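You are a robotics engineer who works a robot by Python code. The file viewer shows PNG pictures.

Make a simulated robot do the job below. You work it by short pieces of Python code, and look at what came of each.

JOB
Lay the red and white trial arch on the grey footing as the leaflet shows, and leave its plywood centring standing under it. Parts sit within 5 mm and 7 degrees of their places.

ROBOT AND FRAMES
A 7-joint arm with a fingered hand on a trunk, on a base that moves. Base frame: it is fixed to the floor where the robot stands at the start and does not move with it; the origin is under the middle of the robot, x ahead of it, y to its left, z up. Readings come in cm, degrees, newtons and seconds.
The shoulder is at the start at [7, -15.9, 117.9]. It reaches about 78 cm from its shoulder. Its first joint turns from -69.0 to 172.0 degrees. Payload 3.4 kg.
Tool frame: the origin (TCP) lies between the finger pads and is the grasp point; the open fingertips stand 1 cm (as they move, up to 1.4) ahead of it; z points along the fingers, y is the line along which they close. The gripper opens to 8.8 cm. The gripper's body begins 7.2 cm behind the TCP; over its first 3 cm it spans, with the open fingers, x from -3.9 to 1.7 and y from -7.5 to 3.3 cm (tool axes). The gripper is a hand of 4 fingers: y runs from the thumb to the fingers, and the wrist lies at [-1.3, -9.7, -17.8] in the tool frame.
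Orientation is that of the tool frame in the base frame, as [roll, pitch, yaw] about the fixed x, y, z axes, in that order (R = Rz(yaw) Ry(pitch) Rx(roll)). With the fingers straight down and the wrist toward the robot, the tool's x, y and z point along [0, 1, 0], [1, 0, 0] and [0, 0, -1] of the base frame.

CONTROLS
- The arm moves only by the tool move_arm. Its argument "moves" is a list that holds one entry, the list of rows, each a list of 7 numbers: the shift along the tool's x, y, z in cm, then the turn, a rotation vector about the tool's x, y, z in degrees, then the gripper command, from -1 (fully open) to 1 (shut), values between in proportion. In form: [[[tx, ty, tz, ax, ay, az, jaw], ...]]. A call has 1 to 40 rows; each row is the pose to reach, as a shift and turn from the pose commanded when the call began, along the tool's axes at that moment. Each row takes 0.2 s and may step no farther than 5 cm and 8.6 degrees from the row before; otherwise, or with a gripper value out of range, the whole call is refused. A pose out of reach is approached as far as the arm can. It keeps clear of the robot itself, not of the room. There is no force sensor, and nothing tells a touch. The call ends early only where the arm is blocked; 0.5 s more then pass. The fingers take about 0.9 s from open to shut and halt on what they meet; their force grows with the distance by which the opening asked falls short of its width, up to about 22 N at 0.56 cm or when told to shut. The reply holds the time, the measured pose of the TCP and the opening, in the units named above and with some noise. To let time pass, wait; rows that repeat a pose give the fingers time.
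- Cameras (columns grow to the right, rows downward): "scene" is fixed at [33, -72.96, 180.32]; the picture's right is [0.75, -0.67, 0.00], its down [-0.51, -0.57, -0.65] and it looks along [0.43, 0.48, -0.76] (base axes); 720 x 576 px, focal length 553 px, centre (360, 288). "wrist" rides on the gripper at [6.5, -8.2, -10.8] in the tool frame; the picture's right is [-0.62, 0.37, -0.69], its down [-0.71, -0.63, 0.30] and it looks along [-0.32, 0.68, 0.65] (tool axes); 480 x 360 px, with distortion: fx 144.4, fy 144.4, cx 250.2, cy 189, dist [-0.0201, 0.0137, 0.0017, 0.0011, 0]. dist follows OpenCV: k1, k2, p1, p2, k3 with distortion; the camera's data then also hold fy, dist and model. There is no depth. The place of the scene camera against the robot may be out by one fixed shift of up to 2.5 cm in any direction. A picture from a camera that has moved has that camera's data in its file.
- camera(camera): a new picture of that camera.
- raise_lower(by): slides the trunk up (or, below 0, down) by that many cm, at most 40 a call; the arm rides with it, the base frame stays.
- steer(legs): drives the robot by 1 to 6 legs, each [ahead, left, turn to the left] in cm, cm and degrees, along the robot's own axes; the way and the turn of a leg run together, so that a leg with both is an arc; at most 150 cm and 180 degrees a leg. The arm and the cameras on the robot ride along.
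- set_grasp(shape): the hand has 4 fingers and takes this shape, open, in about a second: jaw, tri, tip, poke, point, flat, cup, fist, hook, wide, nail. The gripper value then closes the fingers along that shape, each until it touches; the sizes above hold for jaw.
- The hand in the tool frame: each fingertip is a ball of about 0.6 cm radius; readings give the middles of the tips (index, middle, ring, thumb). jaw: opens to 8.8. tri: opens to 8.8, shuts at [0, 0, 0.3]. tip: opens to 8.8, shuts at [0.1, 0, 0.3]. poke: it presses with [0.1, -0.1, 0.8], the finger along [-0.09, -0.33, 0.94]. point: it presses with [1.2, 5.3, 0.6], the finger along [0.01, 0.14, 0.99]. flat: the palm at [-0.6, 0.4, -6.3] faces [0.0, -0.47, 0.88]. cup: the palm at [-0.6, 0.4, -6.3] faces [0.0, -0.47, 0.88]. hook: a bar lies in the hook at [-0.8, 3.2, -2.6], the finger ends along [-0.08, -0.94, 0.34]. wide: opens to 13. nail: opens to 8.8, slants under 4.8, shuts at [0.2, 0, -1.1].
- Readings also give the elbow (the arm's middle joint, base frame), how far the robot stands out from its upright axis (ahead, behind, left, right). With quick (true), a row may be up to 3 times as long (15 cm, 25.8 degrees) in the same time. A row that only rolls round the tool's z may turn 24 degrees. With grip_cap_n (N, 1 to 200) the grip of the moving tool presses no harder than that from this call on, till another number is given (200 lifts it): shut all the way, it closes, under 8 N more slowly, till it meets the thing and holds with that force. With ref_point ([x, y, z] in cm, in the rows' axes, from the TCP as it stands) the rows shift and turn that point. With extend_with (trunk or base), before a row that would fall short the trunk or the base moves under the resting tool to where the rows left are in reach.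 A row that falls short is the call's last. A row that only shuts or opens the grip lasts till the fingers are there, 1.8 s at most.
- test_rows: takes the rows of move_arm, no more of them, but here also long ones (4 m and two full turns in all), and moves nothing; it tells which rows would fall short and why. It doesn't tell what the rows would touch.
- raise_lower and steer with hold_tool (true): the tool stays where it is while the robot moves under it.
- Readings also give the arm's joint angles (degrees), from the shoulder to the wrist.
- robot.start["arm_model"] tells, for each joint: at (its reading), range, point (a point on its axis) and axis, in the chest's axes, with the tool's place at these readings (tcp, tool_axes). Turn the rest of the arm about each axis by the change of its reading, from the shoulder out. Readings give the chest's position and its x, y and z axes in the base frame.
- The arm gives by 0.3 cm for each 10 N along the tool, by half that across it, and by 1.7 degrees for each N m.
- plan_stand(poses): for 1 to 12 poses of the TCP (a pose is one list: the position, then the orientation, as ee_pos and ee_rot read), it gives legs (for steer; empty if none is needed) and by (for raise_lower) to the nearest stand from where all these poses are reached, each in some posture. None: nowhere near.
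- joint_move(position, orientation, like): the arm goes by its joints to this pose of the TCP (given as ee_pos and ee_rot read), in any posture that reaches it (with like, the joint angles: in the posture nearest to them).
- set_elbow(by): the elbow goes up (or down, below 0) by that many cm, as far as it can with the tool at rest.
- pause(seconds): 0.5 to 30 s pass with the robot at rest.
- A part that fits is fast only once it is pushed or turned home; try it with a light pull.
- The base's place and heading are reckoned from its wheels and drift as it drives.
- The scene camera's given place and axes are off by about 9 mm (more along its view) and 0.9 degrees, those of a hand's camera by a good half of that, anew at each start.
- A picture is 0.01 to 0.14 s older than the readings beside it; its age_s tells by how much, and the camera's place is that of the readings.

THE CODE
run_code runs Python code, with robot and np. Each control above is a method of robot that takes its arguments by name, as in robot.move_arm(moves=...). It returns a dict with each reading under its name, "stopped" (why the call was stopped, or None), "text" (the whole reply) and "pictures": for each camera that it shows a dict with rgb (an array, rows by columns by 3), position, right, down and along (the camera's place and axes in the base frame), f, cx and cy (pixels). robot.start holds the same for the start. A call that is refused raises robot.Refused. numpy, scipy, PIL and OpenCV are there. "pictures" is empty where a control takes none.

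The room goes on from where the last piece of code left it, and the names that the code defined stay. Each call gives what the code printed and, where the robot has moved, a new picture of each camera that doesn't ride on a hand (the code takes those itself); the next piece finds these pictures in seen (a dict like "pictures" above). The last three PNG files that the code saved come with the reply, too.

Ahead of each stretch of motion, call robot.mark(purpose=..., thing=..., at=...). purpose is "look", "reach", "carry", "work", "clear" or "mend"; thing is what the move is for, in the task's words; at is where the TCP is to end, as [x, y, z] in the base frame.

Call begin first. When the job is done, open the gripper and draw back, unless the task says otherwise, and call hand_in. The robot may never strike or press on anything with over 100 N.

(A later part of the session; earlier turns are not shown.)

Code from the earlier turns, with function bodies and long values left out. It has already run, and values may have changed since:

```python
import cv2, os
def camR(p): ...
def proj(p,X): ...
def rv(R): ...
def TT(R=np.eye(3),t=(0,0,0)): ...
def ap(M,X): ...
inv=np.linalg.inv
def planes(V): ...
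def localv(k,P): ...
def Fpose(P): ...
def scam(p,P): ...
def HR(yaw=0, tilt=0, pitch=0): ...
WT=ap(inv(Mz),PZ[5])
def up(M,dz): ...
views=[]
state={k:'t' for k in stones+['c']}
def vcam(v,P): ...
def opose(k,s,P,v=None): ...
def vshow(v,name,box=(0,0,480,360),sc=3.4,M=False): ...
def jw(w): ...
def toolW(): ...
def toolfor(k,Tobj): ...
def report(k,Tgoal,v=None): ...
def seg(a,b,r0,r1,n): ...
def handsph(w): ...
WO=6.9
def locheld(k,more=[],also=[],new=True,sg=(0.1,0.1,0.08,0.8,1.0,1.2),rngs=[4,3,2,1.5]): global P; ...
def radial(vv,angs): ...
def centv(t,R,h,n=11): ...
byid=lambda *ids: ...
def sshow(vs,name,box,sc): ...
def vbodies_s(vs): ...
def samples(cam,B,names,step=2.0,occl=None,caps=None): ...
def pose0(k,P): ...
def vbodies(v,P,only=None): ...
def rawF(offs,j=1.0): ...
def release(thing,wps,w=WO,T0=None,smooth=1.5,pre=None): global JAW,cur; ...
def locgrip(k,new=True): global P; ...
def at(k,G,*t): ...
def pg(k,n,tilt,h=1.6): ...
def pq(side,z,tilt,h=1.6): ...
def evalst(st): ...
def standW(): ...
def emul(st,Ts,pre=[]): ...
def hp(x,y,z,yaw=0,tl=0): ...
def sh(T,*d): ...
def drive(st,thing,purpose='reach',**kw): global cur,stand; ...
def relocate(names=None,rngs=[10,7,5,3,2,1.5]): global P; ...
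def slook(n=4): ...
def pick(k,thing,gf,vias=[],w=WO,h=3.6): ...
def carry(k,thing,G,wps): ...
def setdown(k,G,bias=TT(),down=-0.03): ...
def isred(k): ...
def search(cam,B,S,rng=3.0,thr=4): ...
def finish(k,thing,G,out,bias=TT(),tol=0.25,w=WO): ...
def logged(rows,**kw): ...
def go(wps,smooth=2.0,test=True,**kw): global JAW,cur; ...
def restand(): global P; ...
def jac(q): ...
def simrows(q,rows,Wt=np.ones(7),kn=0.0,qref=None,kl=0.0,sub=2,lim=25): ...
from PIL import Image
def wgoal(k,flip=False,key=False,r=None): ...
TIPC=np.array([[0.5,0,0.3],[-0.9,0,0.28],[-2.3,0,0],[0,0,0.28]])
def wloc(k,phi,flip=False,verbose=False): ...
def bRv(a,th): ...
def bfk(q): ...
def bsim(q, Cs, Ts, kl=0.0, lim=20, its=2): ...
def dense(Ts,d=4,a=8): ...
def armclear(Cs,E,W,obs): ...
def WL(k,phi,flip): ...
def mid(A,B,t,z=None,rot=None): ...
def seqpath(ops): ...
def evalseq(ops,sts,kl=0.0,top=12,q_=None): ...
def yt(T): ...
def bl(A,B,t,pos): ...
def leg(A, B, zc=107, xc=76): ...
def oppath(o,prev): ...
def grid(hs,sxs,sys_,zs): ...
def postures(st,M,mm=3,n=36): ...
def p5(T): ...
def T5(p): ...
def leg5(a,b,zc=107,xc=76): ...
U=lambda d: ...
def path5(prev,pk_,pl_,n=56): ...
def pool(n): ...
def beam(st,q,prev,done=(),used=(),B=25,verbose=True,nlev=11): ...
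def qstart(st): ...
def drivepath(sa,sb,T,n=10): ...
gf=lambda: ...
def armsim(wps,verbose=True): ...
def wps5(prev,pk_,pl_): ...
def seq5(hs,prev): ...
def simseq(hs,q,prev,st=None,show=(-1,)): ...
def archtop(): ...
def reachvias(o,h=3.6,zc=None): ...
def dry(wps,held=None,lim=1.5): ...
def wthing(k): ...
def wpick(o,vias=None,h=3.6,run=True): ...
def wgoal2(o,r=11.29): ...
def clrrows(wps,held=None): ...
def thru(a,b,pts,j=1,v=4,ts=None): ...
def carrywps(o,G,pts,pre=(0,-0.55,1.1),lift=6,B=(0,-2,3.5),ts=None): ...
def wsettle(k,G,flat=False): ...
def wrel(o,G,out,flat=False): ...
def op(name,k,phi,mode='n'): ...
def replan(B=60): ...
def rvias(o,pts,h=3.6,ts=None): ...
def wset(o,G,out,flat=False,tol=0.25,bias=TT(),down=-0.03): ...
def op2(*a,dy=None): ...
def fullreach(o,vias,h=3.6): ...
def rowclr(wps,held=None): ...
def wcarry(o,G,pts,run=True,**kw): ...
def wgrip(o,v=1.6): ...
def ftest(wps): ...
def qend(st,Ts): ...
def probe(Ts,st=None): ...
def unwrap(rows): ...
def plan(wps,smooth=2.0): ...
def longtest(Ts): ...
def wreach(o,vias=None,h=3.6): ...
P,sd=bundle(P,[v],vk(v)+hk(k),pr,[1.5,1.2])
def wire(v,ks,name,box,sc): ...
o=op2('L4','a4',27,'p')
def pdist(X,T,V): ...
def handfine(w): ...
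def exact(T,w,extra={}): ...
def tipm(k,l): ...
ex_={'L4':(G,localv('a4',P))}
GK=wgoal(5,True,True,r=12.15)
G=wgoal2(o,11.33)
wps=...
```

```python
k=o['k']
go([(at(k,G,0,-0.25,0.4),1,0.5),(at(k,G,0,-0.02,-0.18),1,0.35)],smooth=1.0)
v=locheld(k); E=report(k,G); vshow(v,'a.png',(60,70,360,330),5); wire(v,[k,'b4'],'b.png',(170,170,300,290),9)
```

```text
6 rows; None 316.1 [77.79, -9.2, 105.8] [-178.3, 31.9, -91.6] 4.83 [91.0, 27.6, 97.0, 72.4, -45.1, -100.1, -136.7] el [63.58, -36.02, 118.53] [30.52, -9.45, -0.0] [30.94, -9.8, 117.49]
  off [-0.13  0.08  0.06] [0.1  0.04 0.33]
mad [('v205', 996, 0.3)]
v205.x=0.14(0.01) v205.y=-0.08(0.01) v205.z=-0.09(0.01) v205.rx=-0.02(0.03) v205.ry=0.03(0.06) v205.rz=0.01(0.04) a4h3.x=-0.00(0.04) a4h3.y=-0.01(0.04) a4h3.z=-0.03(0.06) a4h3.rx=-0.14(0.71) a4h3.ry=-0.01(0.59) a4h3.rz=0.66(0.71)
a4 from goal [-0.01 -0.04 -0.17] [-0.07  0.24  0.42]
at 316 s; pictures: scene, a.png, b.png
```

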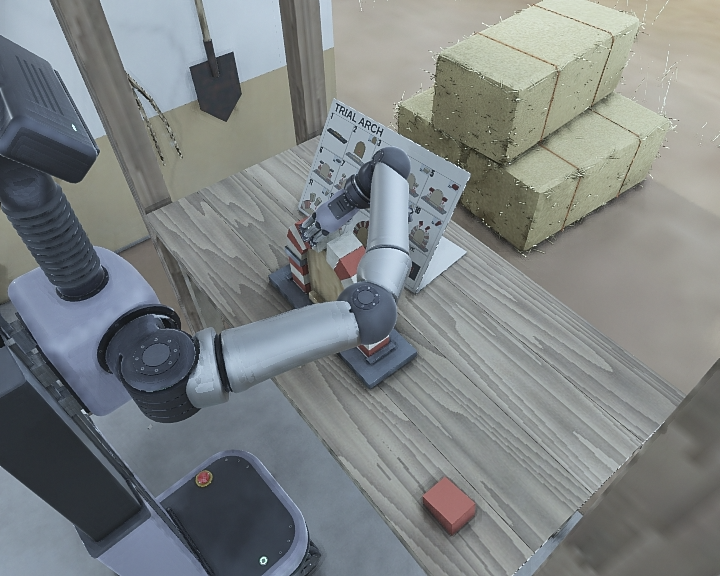

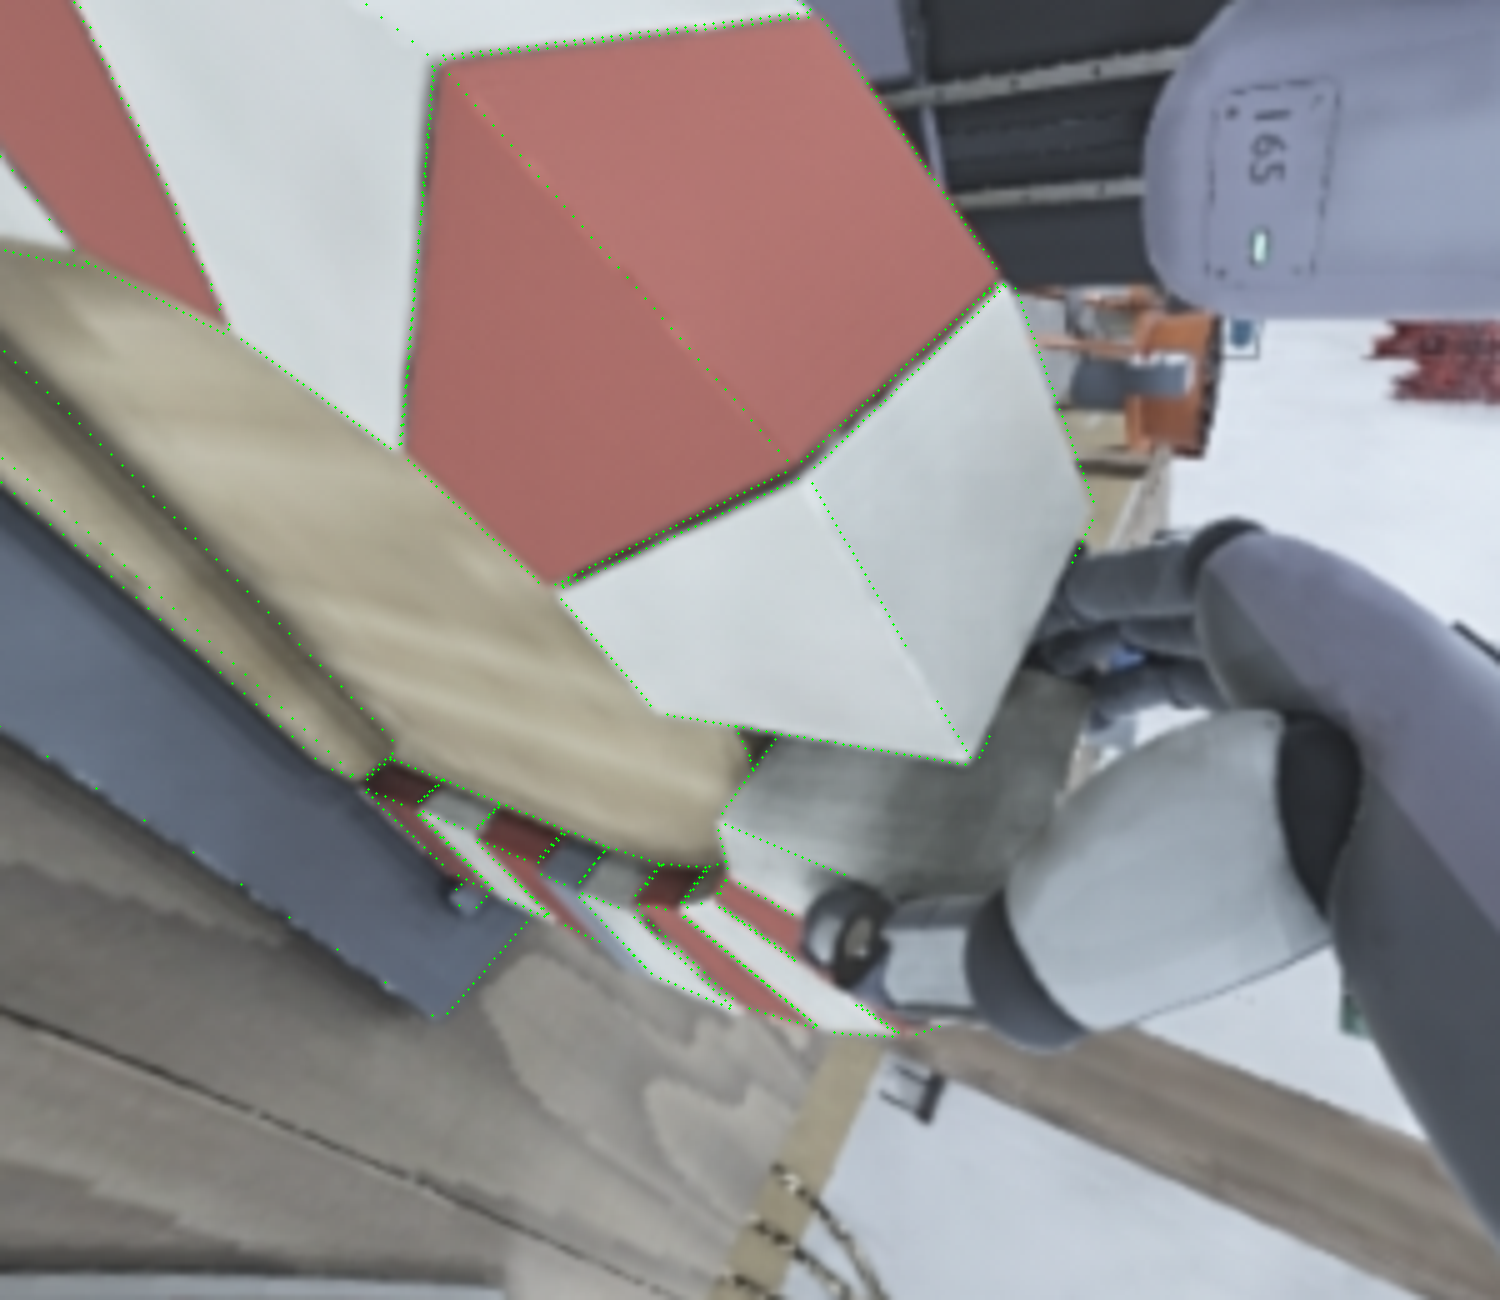

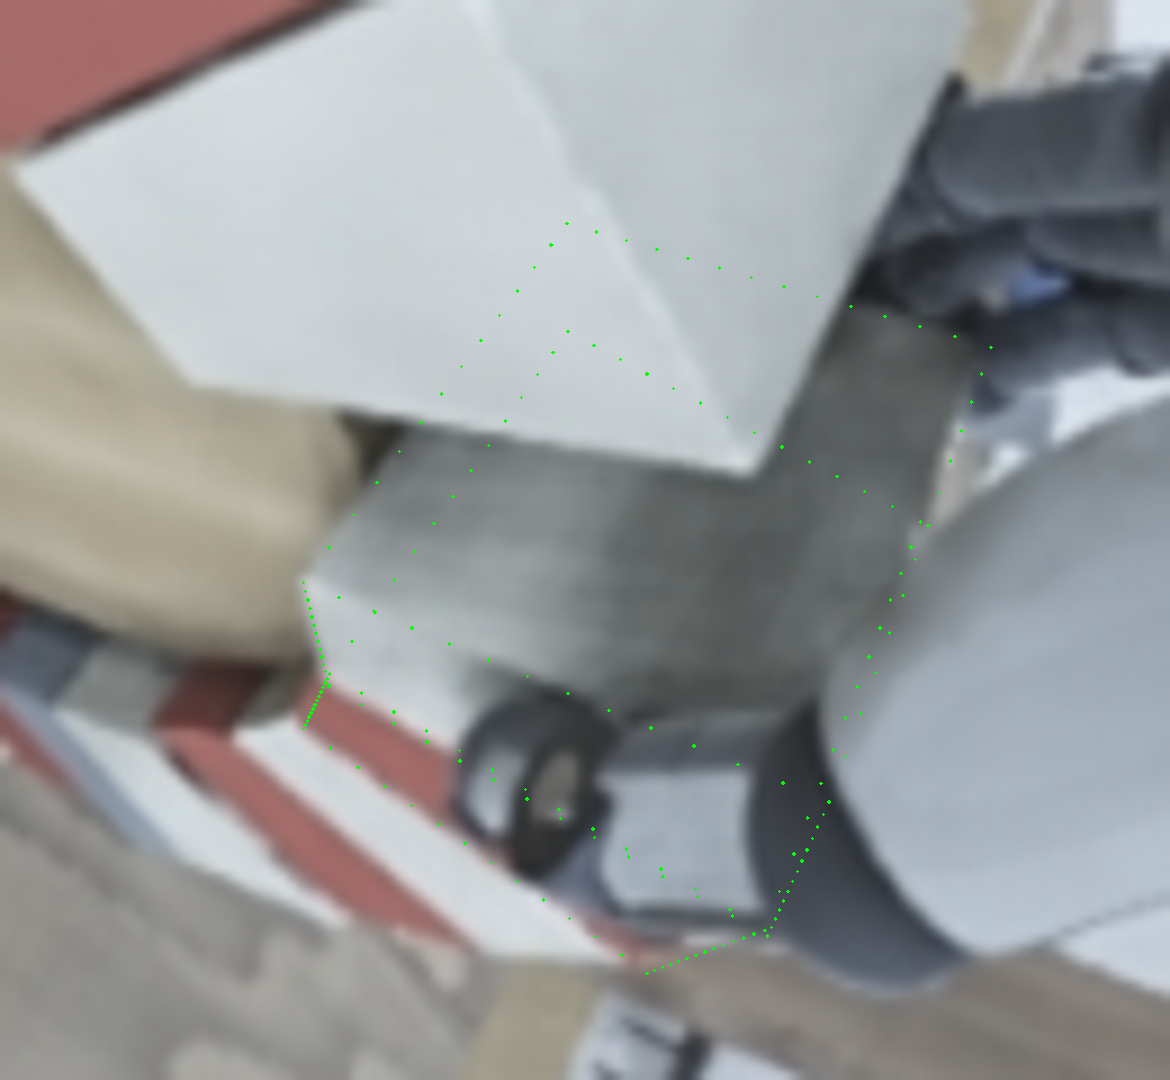

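```python
v=wrel(o,G,[((0,0.1,2.4),2.0),((0,-0.8,6.8),3)])
def gapinfo():
    Fi=inv(Fpose(P)@TT(t=(0,0,10.8))); out={}
    for k in('a6','a4'):
        V=ap(Fi@opose(k,'p',P),localv(k,P)); out[k]=V; print(k,'upper face: inner',V[[2,6]].round(2).tolist(),'outer',V[[3,7]].round(2).tolist())
    gi=(out['a4'][[2,6],1].mean()-out['a6'][[2,6],1].mean()); go_=(out['a4'][[3,7],1].mean()-out['a6'][[3,7],1].mean())
    print('gap inner',gi.round(3),'at z',np.mean([out[k][[2,6],2].mean() for k in out]).round(2),'outer',go_.round(3),'centre y',np.mean([out[k][[2,3,6,7],1].mean() for k in out]).round(3),'centre x',[out[k][:,0].mean().round(2) for k in out],'key thin',P['v.t']+P.get('key.dH',0))
gapinfo()
```

```text
clear {}
None 318.6 [77.61, -9.95, 112.73] [-178.2, 31.9, -91.5] 6.85 [95.6, 26.7, 101.8, 69.2, -42.5, -106.6, -132.0] el [63.32, -35.15, 121.2] [30.52, -9.45, -0.0] [30.89, -9.91, 118.07]
mad [('v206', 943, 0.3)]
v206.x=0.15(0.01) v206.y=-0.07(0.02) v206.z=-0.12(0.03) v206.rx=-0.06(0.04) v206.ry=0.05(0.07) v206.rz=0.04(0.05) a4p.x=-0.06(0.03) a4p.y=-0.00(0.04) a4p.z=-0.02(0.07) a4p.rx=-0.06(0.53) a4p.ry=0.32(0.53) a4p.rz=-0.45(0.57)
a4 from goal [-0.06 -0.   -0.02] [-0.06  0.32 -0.45]
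a6 upper face: inner [[-2.79, -1.37, 8.49], [2.7, -1.35, 8.51]] outer [[-2.8, -2.14, 13.92], [2.69, -2.12, 13.94]]
a4 upper face: inner [[2.77, 1.27, 8.46], [-2.72, 1.31, 8.49]] outer [[2.8, 2.04, 13.89], [-2.69, 2.08, 13.92]]
gap inner 2.65 at z 8.49 outer 4.191 centre y -0.037 centre x [np.float64(-0.04), np.float64(0.05)] key thin 2.3977251707294256
at 319 s; pictures: scene, b.png
```

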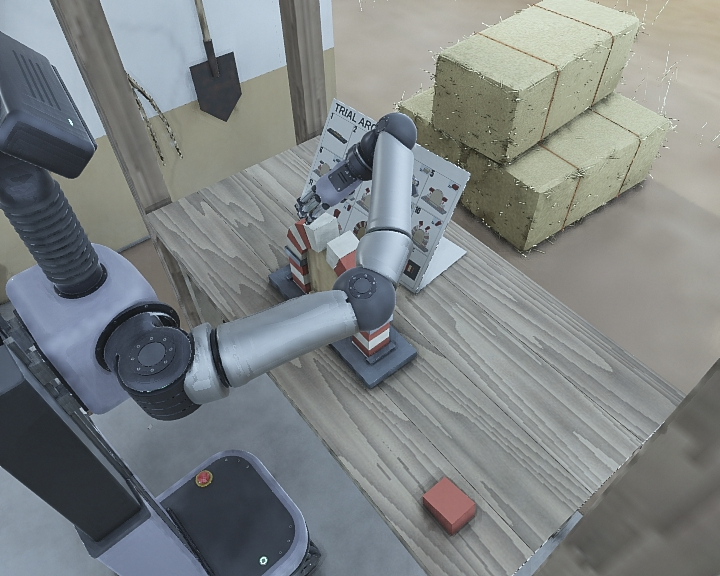

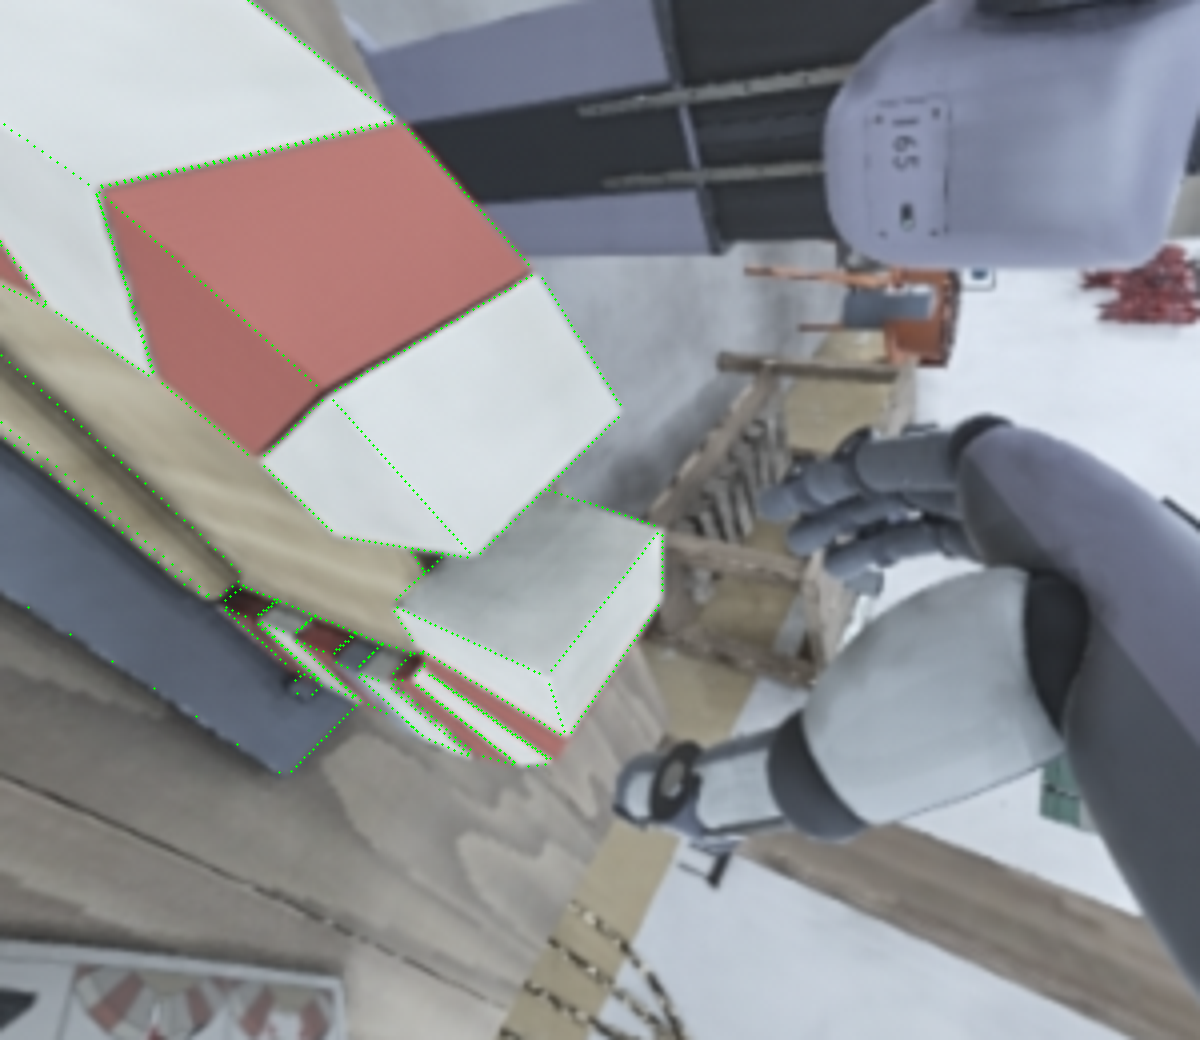

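```python
vs=slook(); cam=scam(vs['cam'],P); del views[-1]
print(cam['position'])
im=cam['rgb'].astype(np.uint8).copy()
for p_ in ((54,-73.5),(66,-73.5)):
    for u in proj(cam,np.array([[*p_,z] for z in np.arange(60,150,1.5)])):
        if 0<=u[0]<720 and 0<=u[1]<576: cv2.circle(im,(int(u[0]),int(u[1])),1,(0,255,0) if p_[0]==54 else (255,0,255),-1)
Image.fromarray(im).crop((380,300,720,576)).resize((1020,828),Image.BICUBIC).save('a.png')
# wrist views that hold the near right post
best_=[]
for vv in views:
    if vv['kind']!='w': continue
    c=vcam(vv,P); X=np.array([60,-73.5,97.]); d=(X-c['position'])@camR(c)
    if d[2]>0.45*np.linalg.norm(d):
        u=proj(c,X)[0]
        if 10<u[0]<470 and 10<u[1]<350 and not c['mask'][int(u[1]),int(u[0])]: best_.append((vv['id'],u.round(0).tolist(),c['position'].round(0).tolist()))
print(best_[-12:])
o=op('K','key',28,'p'); o['l']=TT(HR(0,28),(0,-0.65,2.2)); print(tipm('key',o['l']),ap(pose0('key',P)@o['l'],WT))
vias=rvias(o,[(78,-18,112),(73,-31,108),(67,-46,97)],h=4.2,ts=[0.2,0.55,0.92]); Tg=pose0('key',P)@o['l']
wps=vias+[(up(Tg,7.2),jw(WO),4),(up(Tg,4.2),jw(WO),2.2),(Tg,jw(WO),1.6)]; armsim(wps); rowclr(wps); print(ftest(wps))
```

```text
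[ 33.   -72.96 178.52]
[]
(array([1.33, 1.53, 0.75, 1.66]), np.float64(1.12)) [ 55.11 -66.82  97.09]
arm {'leaf': 26.1, 'postR': 1.7, 'postL': 63.6, 'table': 12.1, 'arch': 17.3} margin 9.0 end [108. 106.  42.  78. -33. -45. -50.] elbow [ 34. -53. 112.] min elbow z 112.0
ti>a4 2.5 | ti>a6 2.4 | ti>a6 2.5 | ti>a6 3.2 | ti>a4 3.5 | ti>b1 3.6 | ti>b1 3.7 | ti>b1 4.0 | - | ti>a2 3.8 | ti>a2 3.9 | - | - | - | - | - | - | - | - | - | - | - | - | - | - | wr>postR 3.2 | ti>key 1.2 | ti>key 0.7 | th>key 0.6 | th>key 0.5 | fi>key 0.3
every row is in reach
at 319 s; pictures: scene, a.png
```

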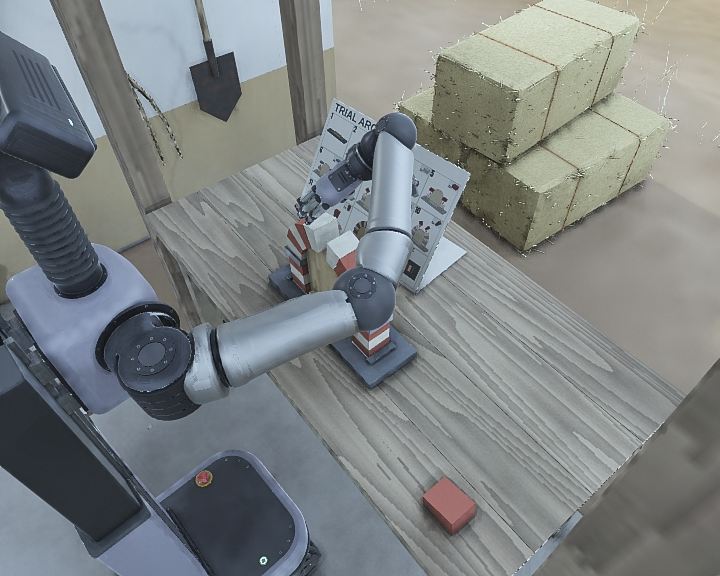

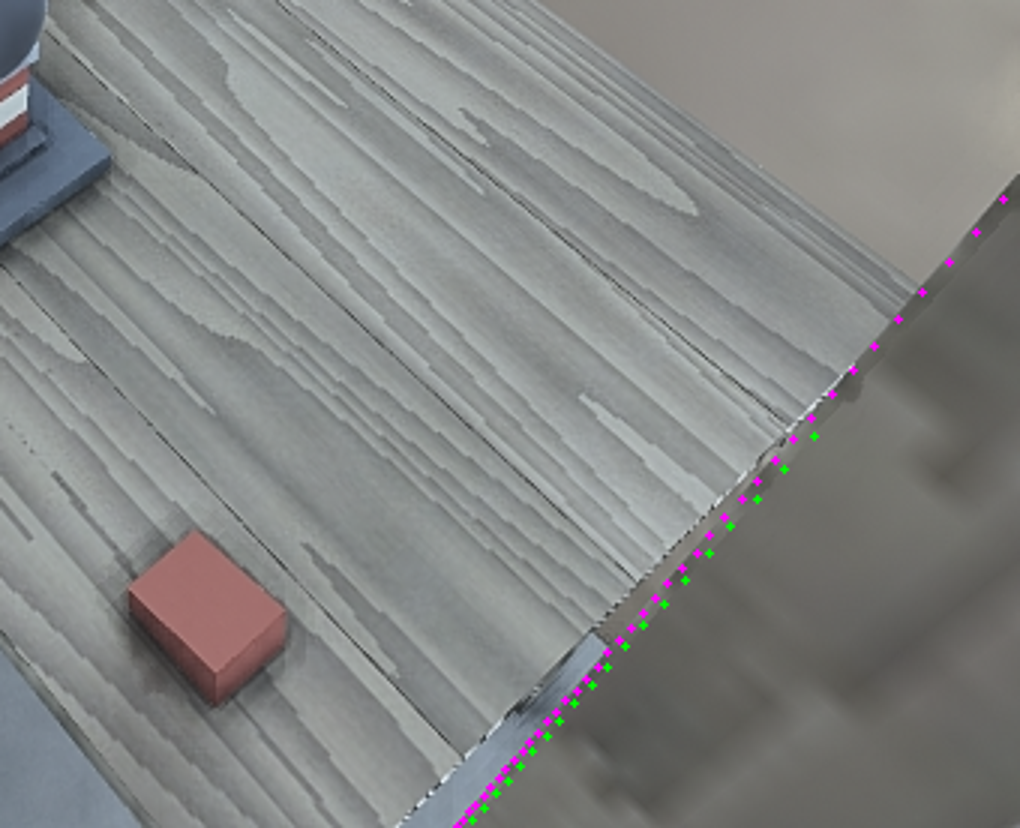

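```python
print(exact(Tg,5.1,{'key':(pose0('key',P),localv('key',P))}))
v=wreach(o,vias,h=4.2)
```

```text
{'prox': (0.48, 'key'), 'dist': (0.07, 'key'), 'thumb': (-0.08, 'key')}
arm {'leaf': 26.1, 'postR': 1.7, 'postL': 63.6, 'table': 16.3, 'arch': 17.3} margin 9.0 end [102. 110.  56.  83. -42. -49. -40.] elbow [ 32. -53. 113.] min elbow z 113.0
ti>a4 2.5 | ti>a6 2.4 | ti>a6 2.5 | ti>a6 3.2 | ti>a4 3.5 | ti>b1 3.6 | ti>b1 3.7 | ti>b1 4.0 | - | ti>a2 3.9 | ti>a2 3.9 | - | - | - | - | - | - | - | - | - | - | - | - | - | - | wr>postR 3.0 | ti>key 1.2 | ti>key 0.7
every row is in reach
28 rows; None 324.8 [64.61, -57.55, 88.04] [-180.0, -28.3, 87.0] 6.85 [103.1, 110.0, 55.6, 83.9, -43.0, -48.5, -39.5] el [30.86, -52.65, 114.75] [30.52, -9.45, -0.0] [30.76, -10.02, 117.79]
  off [-0.18  0.31  0.36] [ 0.09  0.28 -0.14]
mad [('v208', 450, 0.2)]
v208.x=0.01(0.06) v208.y=0.03(0.06) v208.z=-0.04(0.06) v208.rx=0.01(0.12) v208.ry=-0.05(0.10) v208.rz=-0.01(0.10) key.x=65.32(0.06) key.y=-57.26(0.06) key.a=-3.74(0.53)
to go [-0.36 -0.   -3.83] [-0.42 -0.24  0.76] [[0.5, 3.97, 0.34], [-0.98, 4.01, 0.29], [-2.33, 4.13, 0.0], [0.01, -4.19, 0.19]]
at 325 s; pictures: scene, a.png
```

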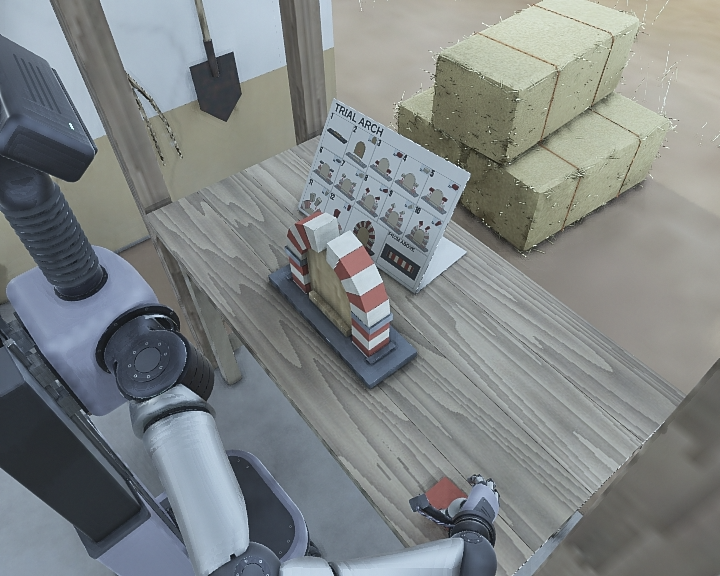

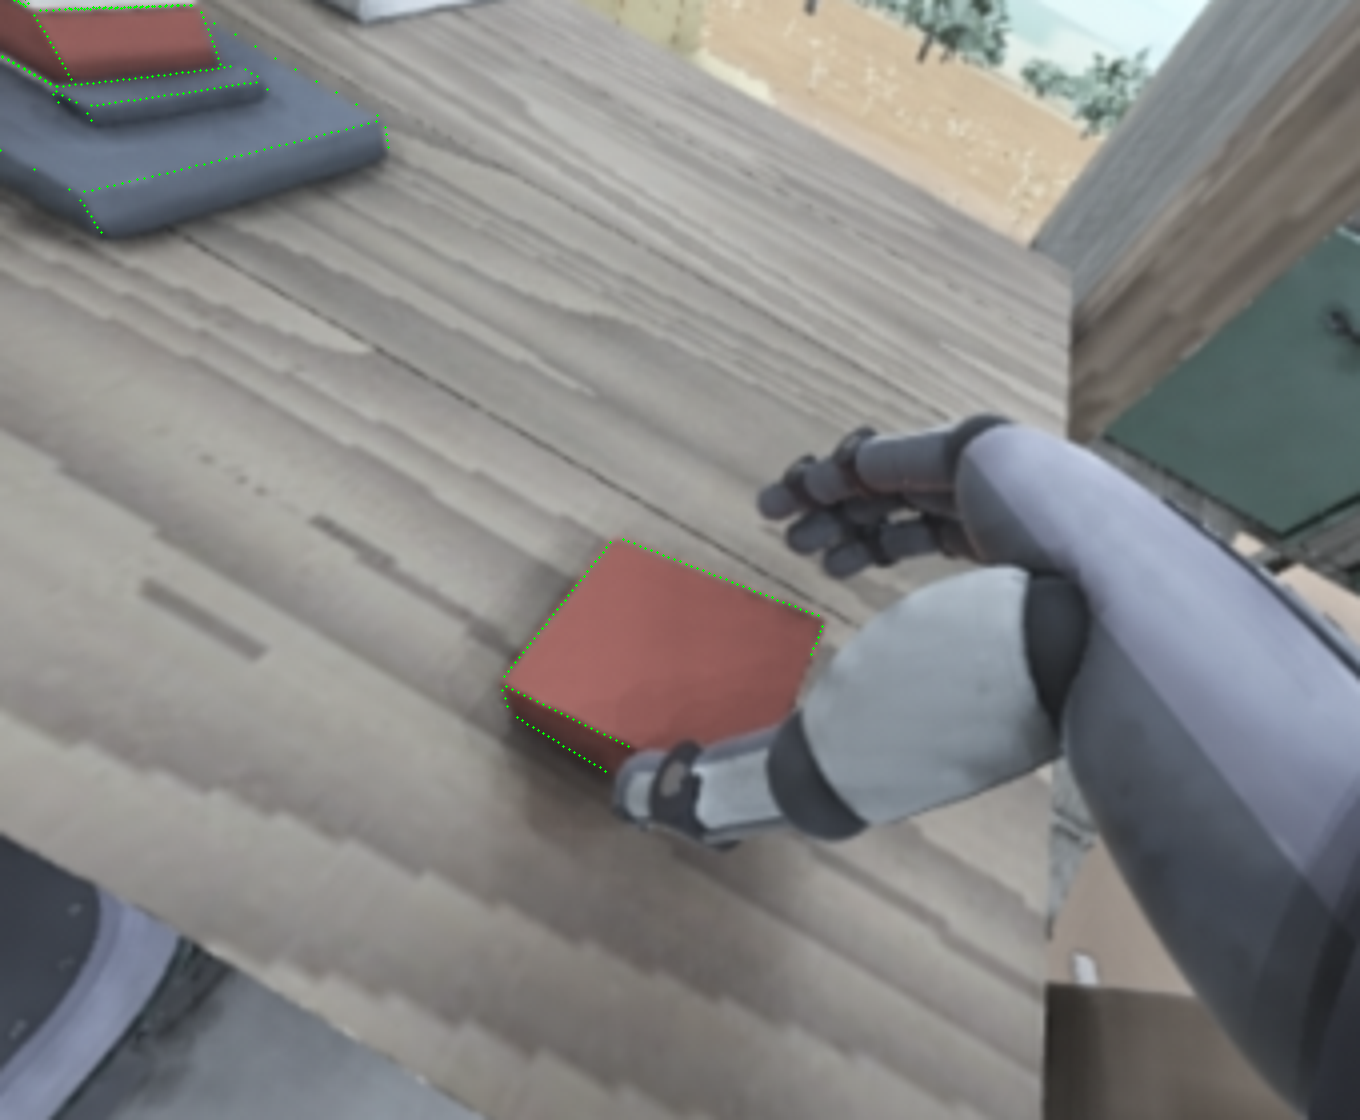

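```python
v=wgrip(o); k='key'
def keygoal(dz=0.0,dy=0.0,dx=0.0,r=12.17): return Fpose(P)@TT(t=(dx,dy,dz))@inv(Fpose(P))@wgoal(5,True,True,r=r)
def keyat(dz,dy=-0.04,dx=-0.03): return toolfor('key',keygoal(dz,dy,dx))
T0=toolW(); A=p5(T0)+np.array([0,1.5,5.5,0,0]); Bp=p5(keyat(8.5))
wps=[(sh(T0,0,0.3,2.5),1,2.0),(T5(A),1,3)]+thru(A,Bp,[(69,-45,100),(74,-30,112),(77.5,-18,116)],ts=[0.15,0.52,0.87])+[(keyat(8.5),1,4),(keyat(3.6),1,1.7)]
Q_,cl=armsim(wps); c=rowclr(wps,k); print(ftest(wps+[(keyat(0),1,1)])); print(exact(keyat(0),5.1)); print(np.abs(Q_).max(0).round(0),p5(keyat(0)))
```

```text
None 327.8 [64.11, -57.52, 84.16] [179.8, -27.9, 86.5] 4.99 [107.4, 108.0, 44.6, 80.7, -36.4, -44.2, -47.3] el [31.49, -52.57, 114.08] [30.52, -9.45, -0.0] [30.78, -10.03, 117.78]
[[0.56, 2.99, 0.35], [-0.89, 3.12, 0.33], [-2.33, 3.19, 0.03], [0.08, -3.23, 0.33]]
  off [ 0.07 -0.17 -0.1 ] [-0.11 -0.   -0.36]
mad [('v209', 376, 0.17)]
v209.x=-0.03(0.08) v209.y=0.05(0.08) v209.z=0.04(0.09) v209.rx=-0.02(0.13) v209.ry=-0.05(0.12) v209.rz=0.04(0.12) keyh.x=-0.18(0.04) keyh.y=-0.02(0.02) keyh.z=-0.01(0.04) keyh.rx=-0.02(0.38) keyh.ry=0.30(0.39) keyh.rz=-0.52(0.43)
grasp [ 0.05 -0.61  2.28] planned [ 0.   -0.65  2.2 ]
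arm {'leaf': 24.1, 'postR': 1.8, 'postL': 70.7, 'table': 12.7, 'arch': 14.8} margin 13.0 end [  87.   38.  104.   74.  -33. -100. -149.] elbow [ 62. -41. 115.] min elbow z 112.0
wr>postR 2.6 | wr>postR 2.7 | wr>postR 3.2 | - | - | - | - | - | - | - | - | - | - | - | - | - | - | - | - | - | - | - | - | - | HE>b1 4.0 | HE>b1 3.8 | HE>a6 3.1 | HE>a6 2.3 | HE>a6 1.2 | HE>a4 0.8 | HE>a4 0.7 | HE>a4 0.6
every row is in reach
{'dist': (0.2, 'a6'), 'prox': (0.69, 'a6'), 'thumb': (-0.02, 'a6')}
[107. 113. 106. 113.  63. 102. 149.] [ 78.46 -12.53 105.57 177.3  -53.85]
at 328 s; pictures: scene, b.png
```

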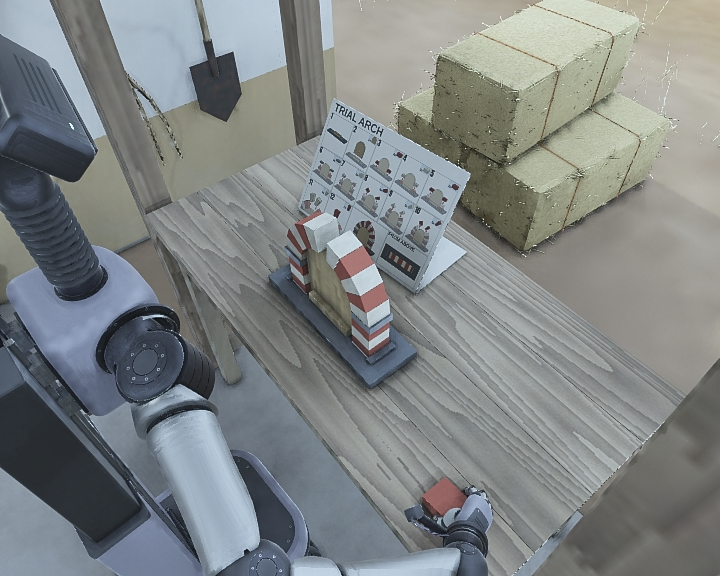

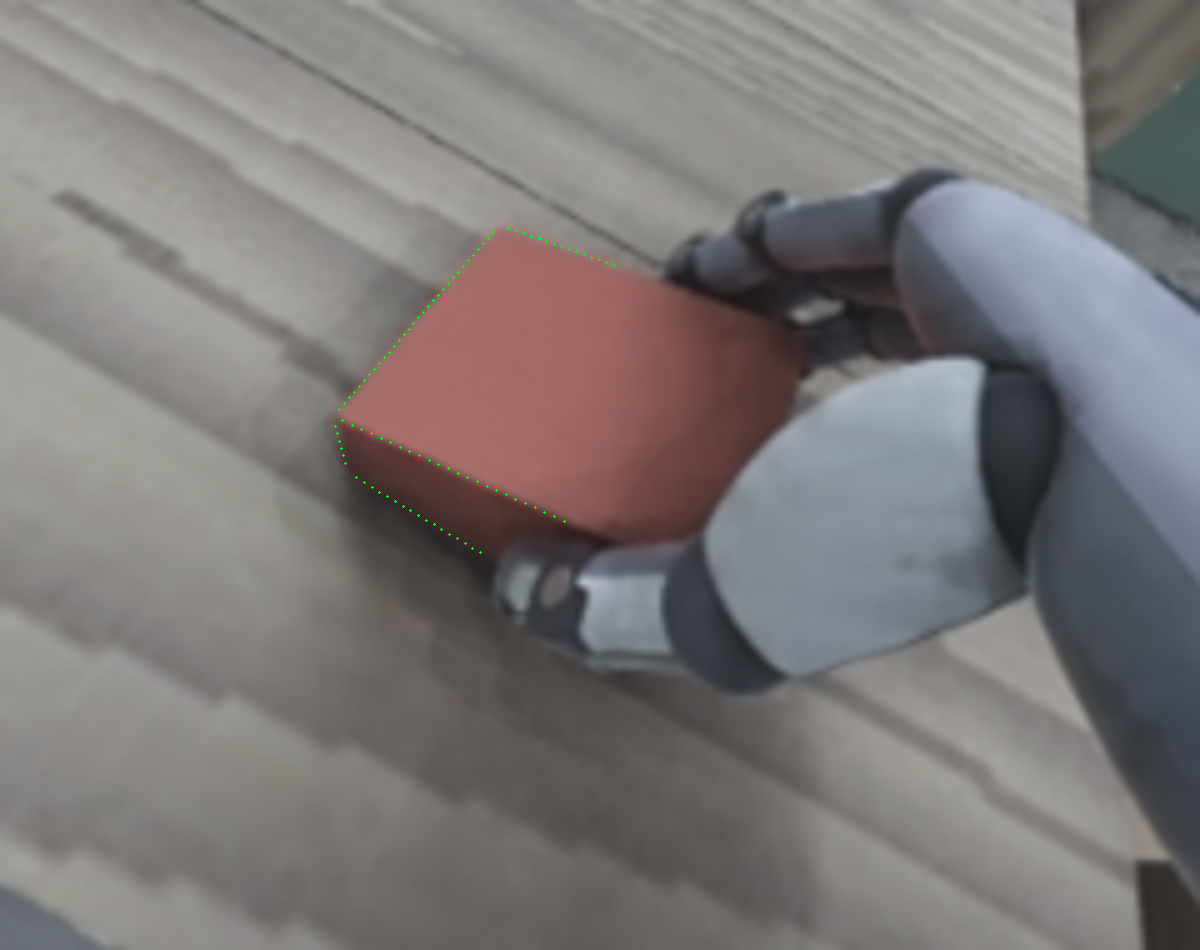

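```python
wps=[(sh(T0,0,0.3,2.5),1,2.0),(T5(A),1,3)]+thru(A,Bp,[(69,-45,100),(74,-30,112),(77.5,-18,116.3)],ts=[0.15,0.52,0.87])+[(keyat(9),1,4),(keyat(5.6),1,1.7)]
c=rowclr(wps,k); GK=keygoal(0,-0.04,-0.03)
def keyrep():
    E=opose('key',state['key'],P,views[-1])@inv(GK); Fp=Fpose(P); c=localv('key',P).mean(0)
    d=Fp[:3,:3].T@(ap(opose('key',state['key'],P,views[-1]),c)-ap(GK,c)); print('key centre from goal (depth,left,up)',d,'turn',Fp[:3,:3].T@rv(E[:3,:3])); return d
v=carry(k,'red keystone',GK,wps); d=keyrep()
```

```text
wr>postR 2.6 | wr>postR 2.7 | wr>postR 3.2 | - | - | - | - | - | - | - | - | - | - | - | - | - | - | - | - | - | - | - | - | - | - | HE>b1 4.0 | HE>a4 3.2 | HE>a6 2.6 | HE>a4 1.6 | HE>a4 0.9 | HE>a4 0.9
{('HELD', 'table'): (0.46, 0), ('HELD', 'a4'): (0.88, 29)}
31 rows; None 334.5 [77.84, -12.18, 113.47] [-179.5, 53.9, -93.0] 4.95 [89.5, 37.3, 105.0, 73.5, -31.8, -100.0, -146.0] el [61.37, -40.25, 118.17] [30.52, -9.45, -0.0] [31.06, -9.97, 117.94]
  off [-0.19 -0.35  0.07] [ 0.15 -0.02  0.75]
mad [('v210', 961, 0.25)]
v210.x=0.06(0.01) v210.y=-0.07(0.01) v210.z=-0.22(0.02) v210.rx=-0.01(0.03) v210.ry=0.13(0.07) v210.rz=0.06(0.06) keyh2.x=-0.02(0.03) keyh2.y=0.03(0.03) keyh2.z=-0.03(0.05) keyh2.rx=0.04(0.65) keyh2.ry=0.02(0.41) keyh2.rz=-0.49(0.47)
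key from goal [-0.45 -5.7   0.84] [ 0.15  0.52 -1.14]
key centre from goal (depth,left,up) [ 0.43 -0.02  5.77] turn [-0.15  1.05 -0.68]
at 334 s; pictures: scene, a.png
```

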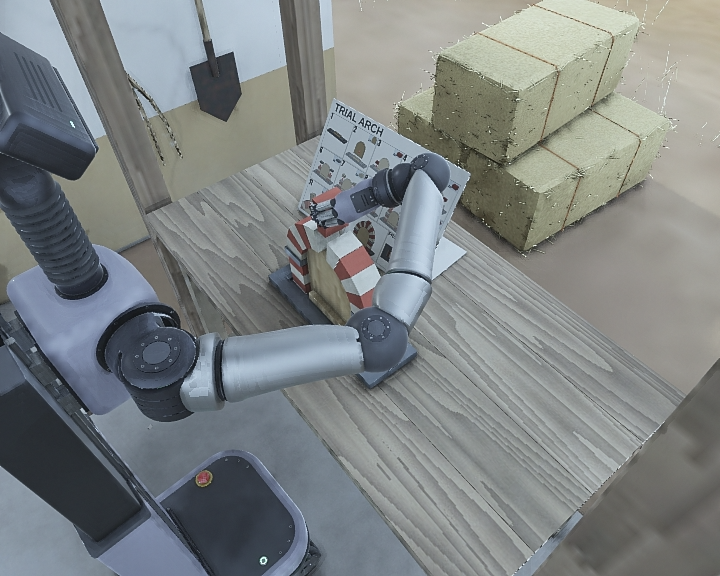

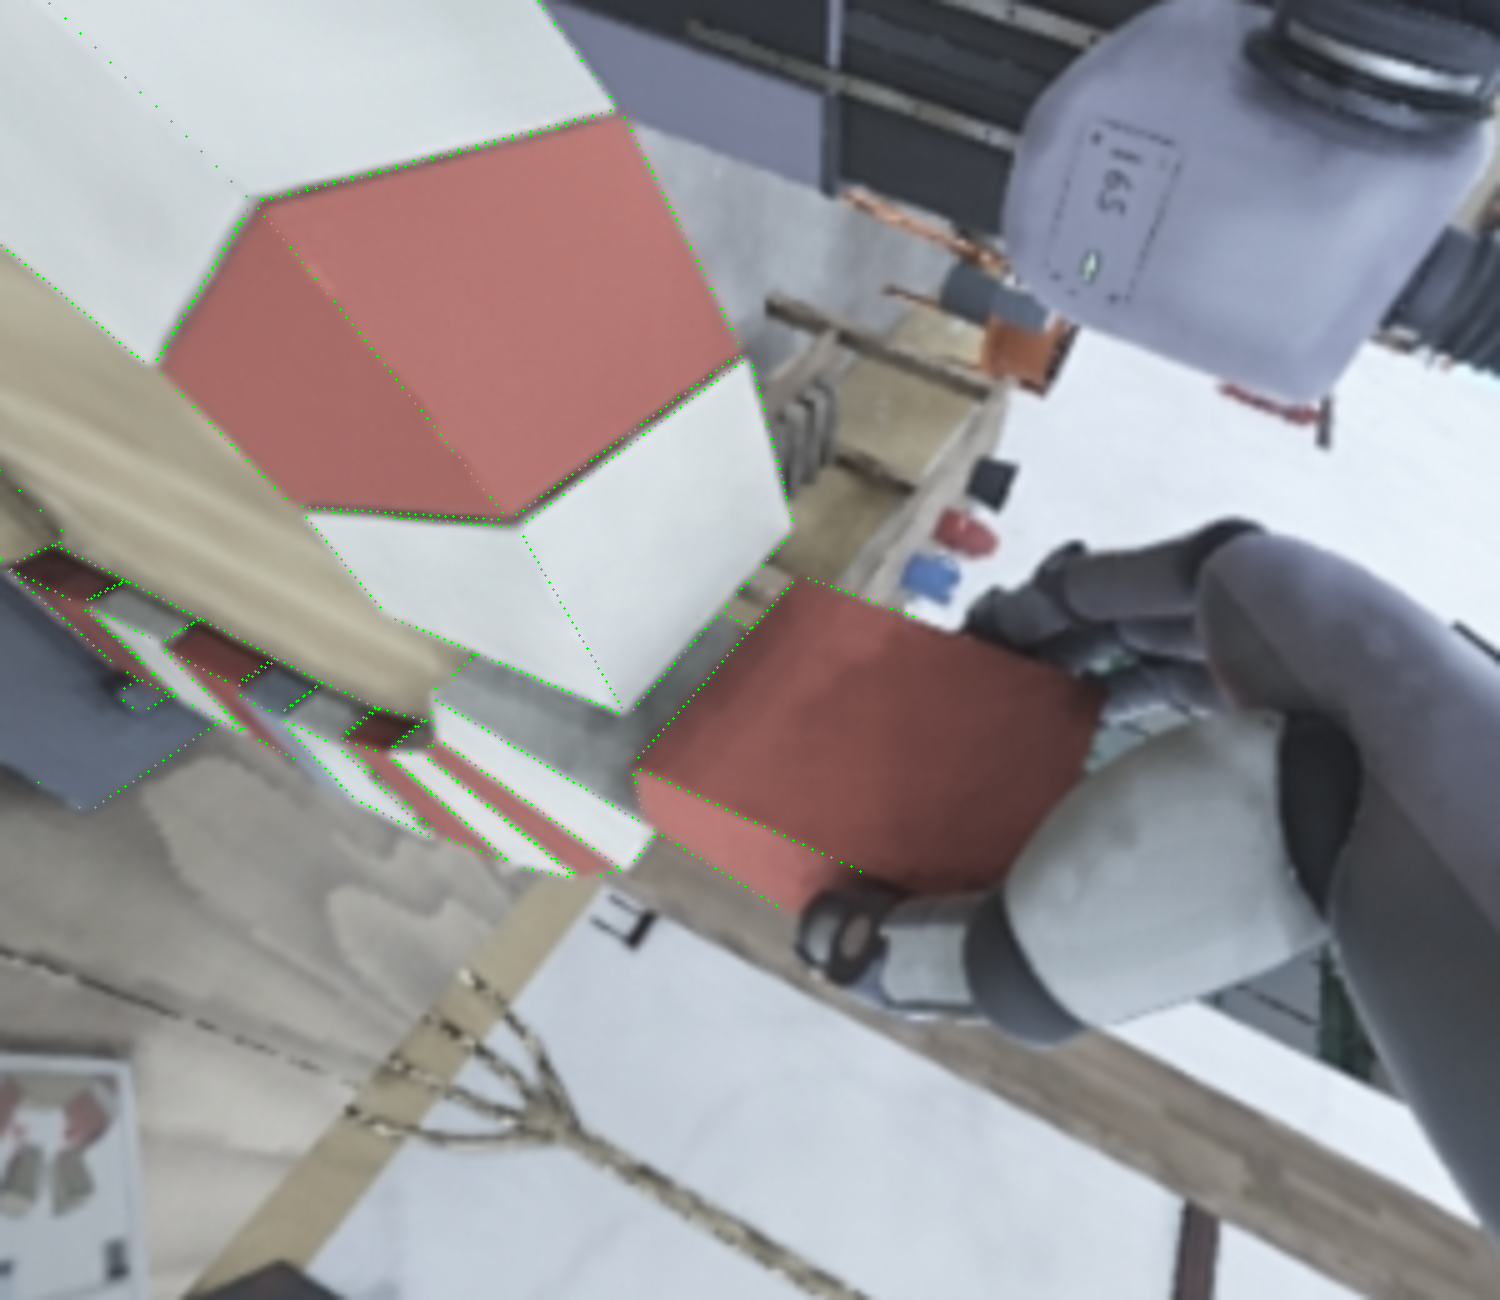

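```python
go([(keyat(3.8),1,1.1),(keyat(1.1),1,0.9)],smooth=1.0)
v=locheld(k); d=keyrep(); vshow(v,'a.png',(60,70,360,330),5); print(exact(toolW(),5.1))
```

```text
6 rows; None 336.0 [77.38, -12.2, 108.62] [-177.6, 54.1, -90.6] 4.95 [85.2, 39.5, 102.7, 77.2, -34.4, -96.7, -151.6] el [60.87, -40.98, 116.23] [30.52, -9.45, -0.0] [31.06, -9.97, 117.94]
  off [0.16 0.11 0.23] [ 0.04 -0.06 -0.25]
mad [('v211', 902, 0.27)]
v211.x=0.02(0.01) v211.y=-0.05(0.01) v211.z=-0.25(0.01) v211.rx=-0.14(0.03) v211.ry=0.09(0.07) v211.rz=0.04(0.05) keyh3.x=-0.02(0.03) keyh3.y=0.00(0.04) keyh3.z=0.01(0.06) keyh3.rx=0.16(0.70) keyh3.ry=0.60(0.43) keyh3.rz=-0.24(0.57)
key centre from goal (depth,left,up) [-0.04 -0.14  0.97] turn [-0.19  0.04 -0.43]
{'prox': (1.28, 'a6'), 'dist': (0.26, 'a6'), 'thumb': (0.54, 'a6')}
at 336 s; pictures: scene, a.png
```

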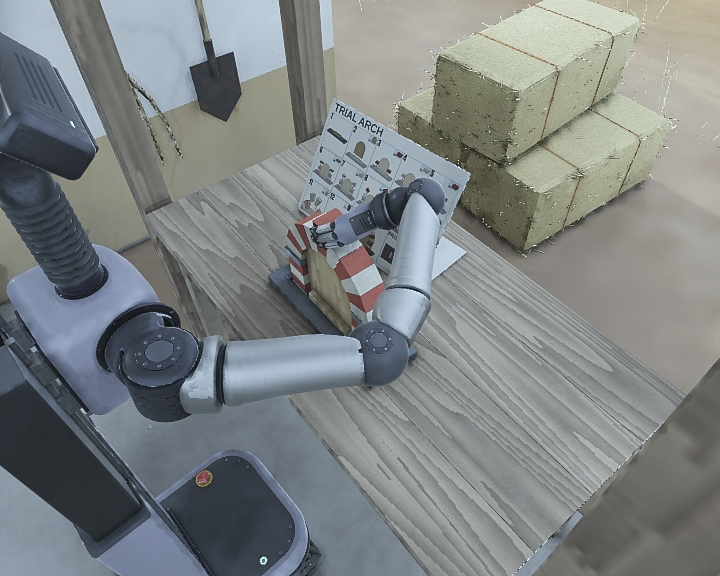

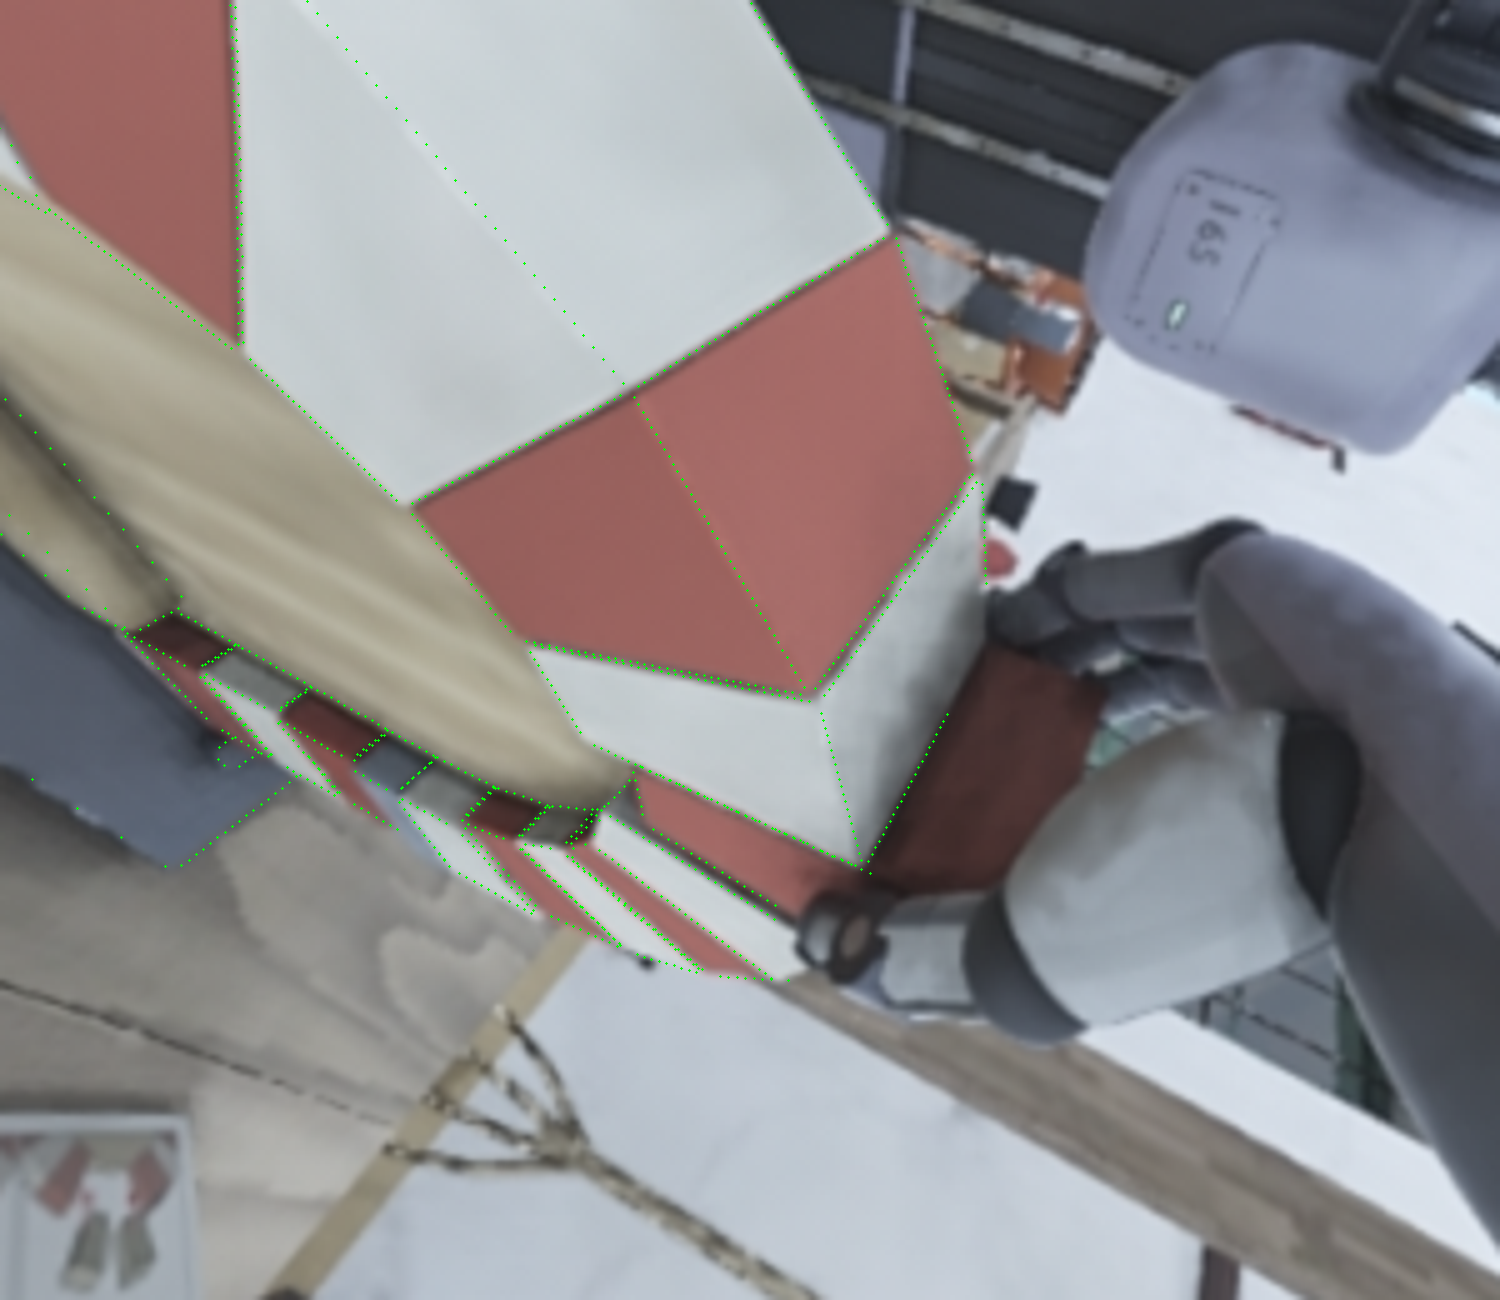

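```python
go([(keyat(0.5),1,0.35),(keyat(-0.03),1,0.3)],smooth=1.0)
v=locheld(k); d=keyrep(); vshow(v,'a.png',(60,70,360,330),5); print(exact(toolW(),5.1)); wire(v,['key'],'b.png',(150,170,300,290),8)
```

```text
4 rows; None 337.1 [77.46, -12.18, 107.73] [-177.6, 54.2, -90.2] 4.95 [84.4, 38.9, 102.1, 76.4, -34.8, -96.7, -153.0] el [60.94, -40.94, 116.28] [30.52, -9.45, -0.0] [31.01, -9.97, 117.94]
  off [-0.09  0.06  0.09] [-0.2  -0.08  0.03]
mad [('v212', 892, 0.29)]
v212.x=0.00(0.01) v212.y=-0.08(0.01) v212.z=-0.09(0.01) v212.rx=0.08(0.03) v212.ry=0.13(0.07) v212.rz=-0.03(0.05) keyh4.x=-0.00(0.03) keyh4.y=-0.00(0.05) keyh4.z=0.02(0.06) keyh4.rx=0.11(0.71) keyh4.ry=1.32(0.44) keyh4.rz=-0.23(0.58)
key centre from goal (depth,left,up) [-0.02  0.04  0.05] turn [-0.16  0.1  -1.25]
{'dist': (0.19, 'a6'), 'prox': (0.68, 'a6'), 'thumb': (0.04, 'a6')}
at 337 s; pictures: scene, a.png, b.png
```

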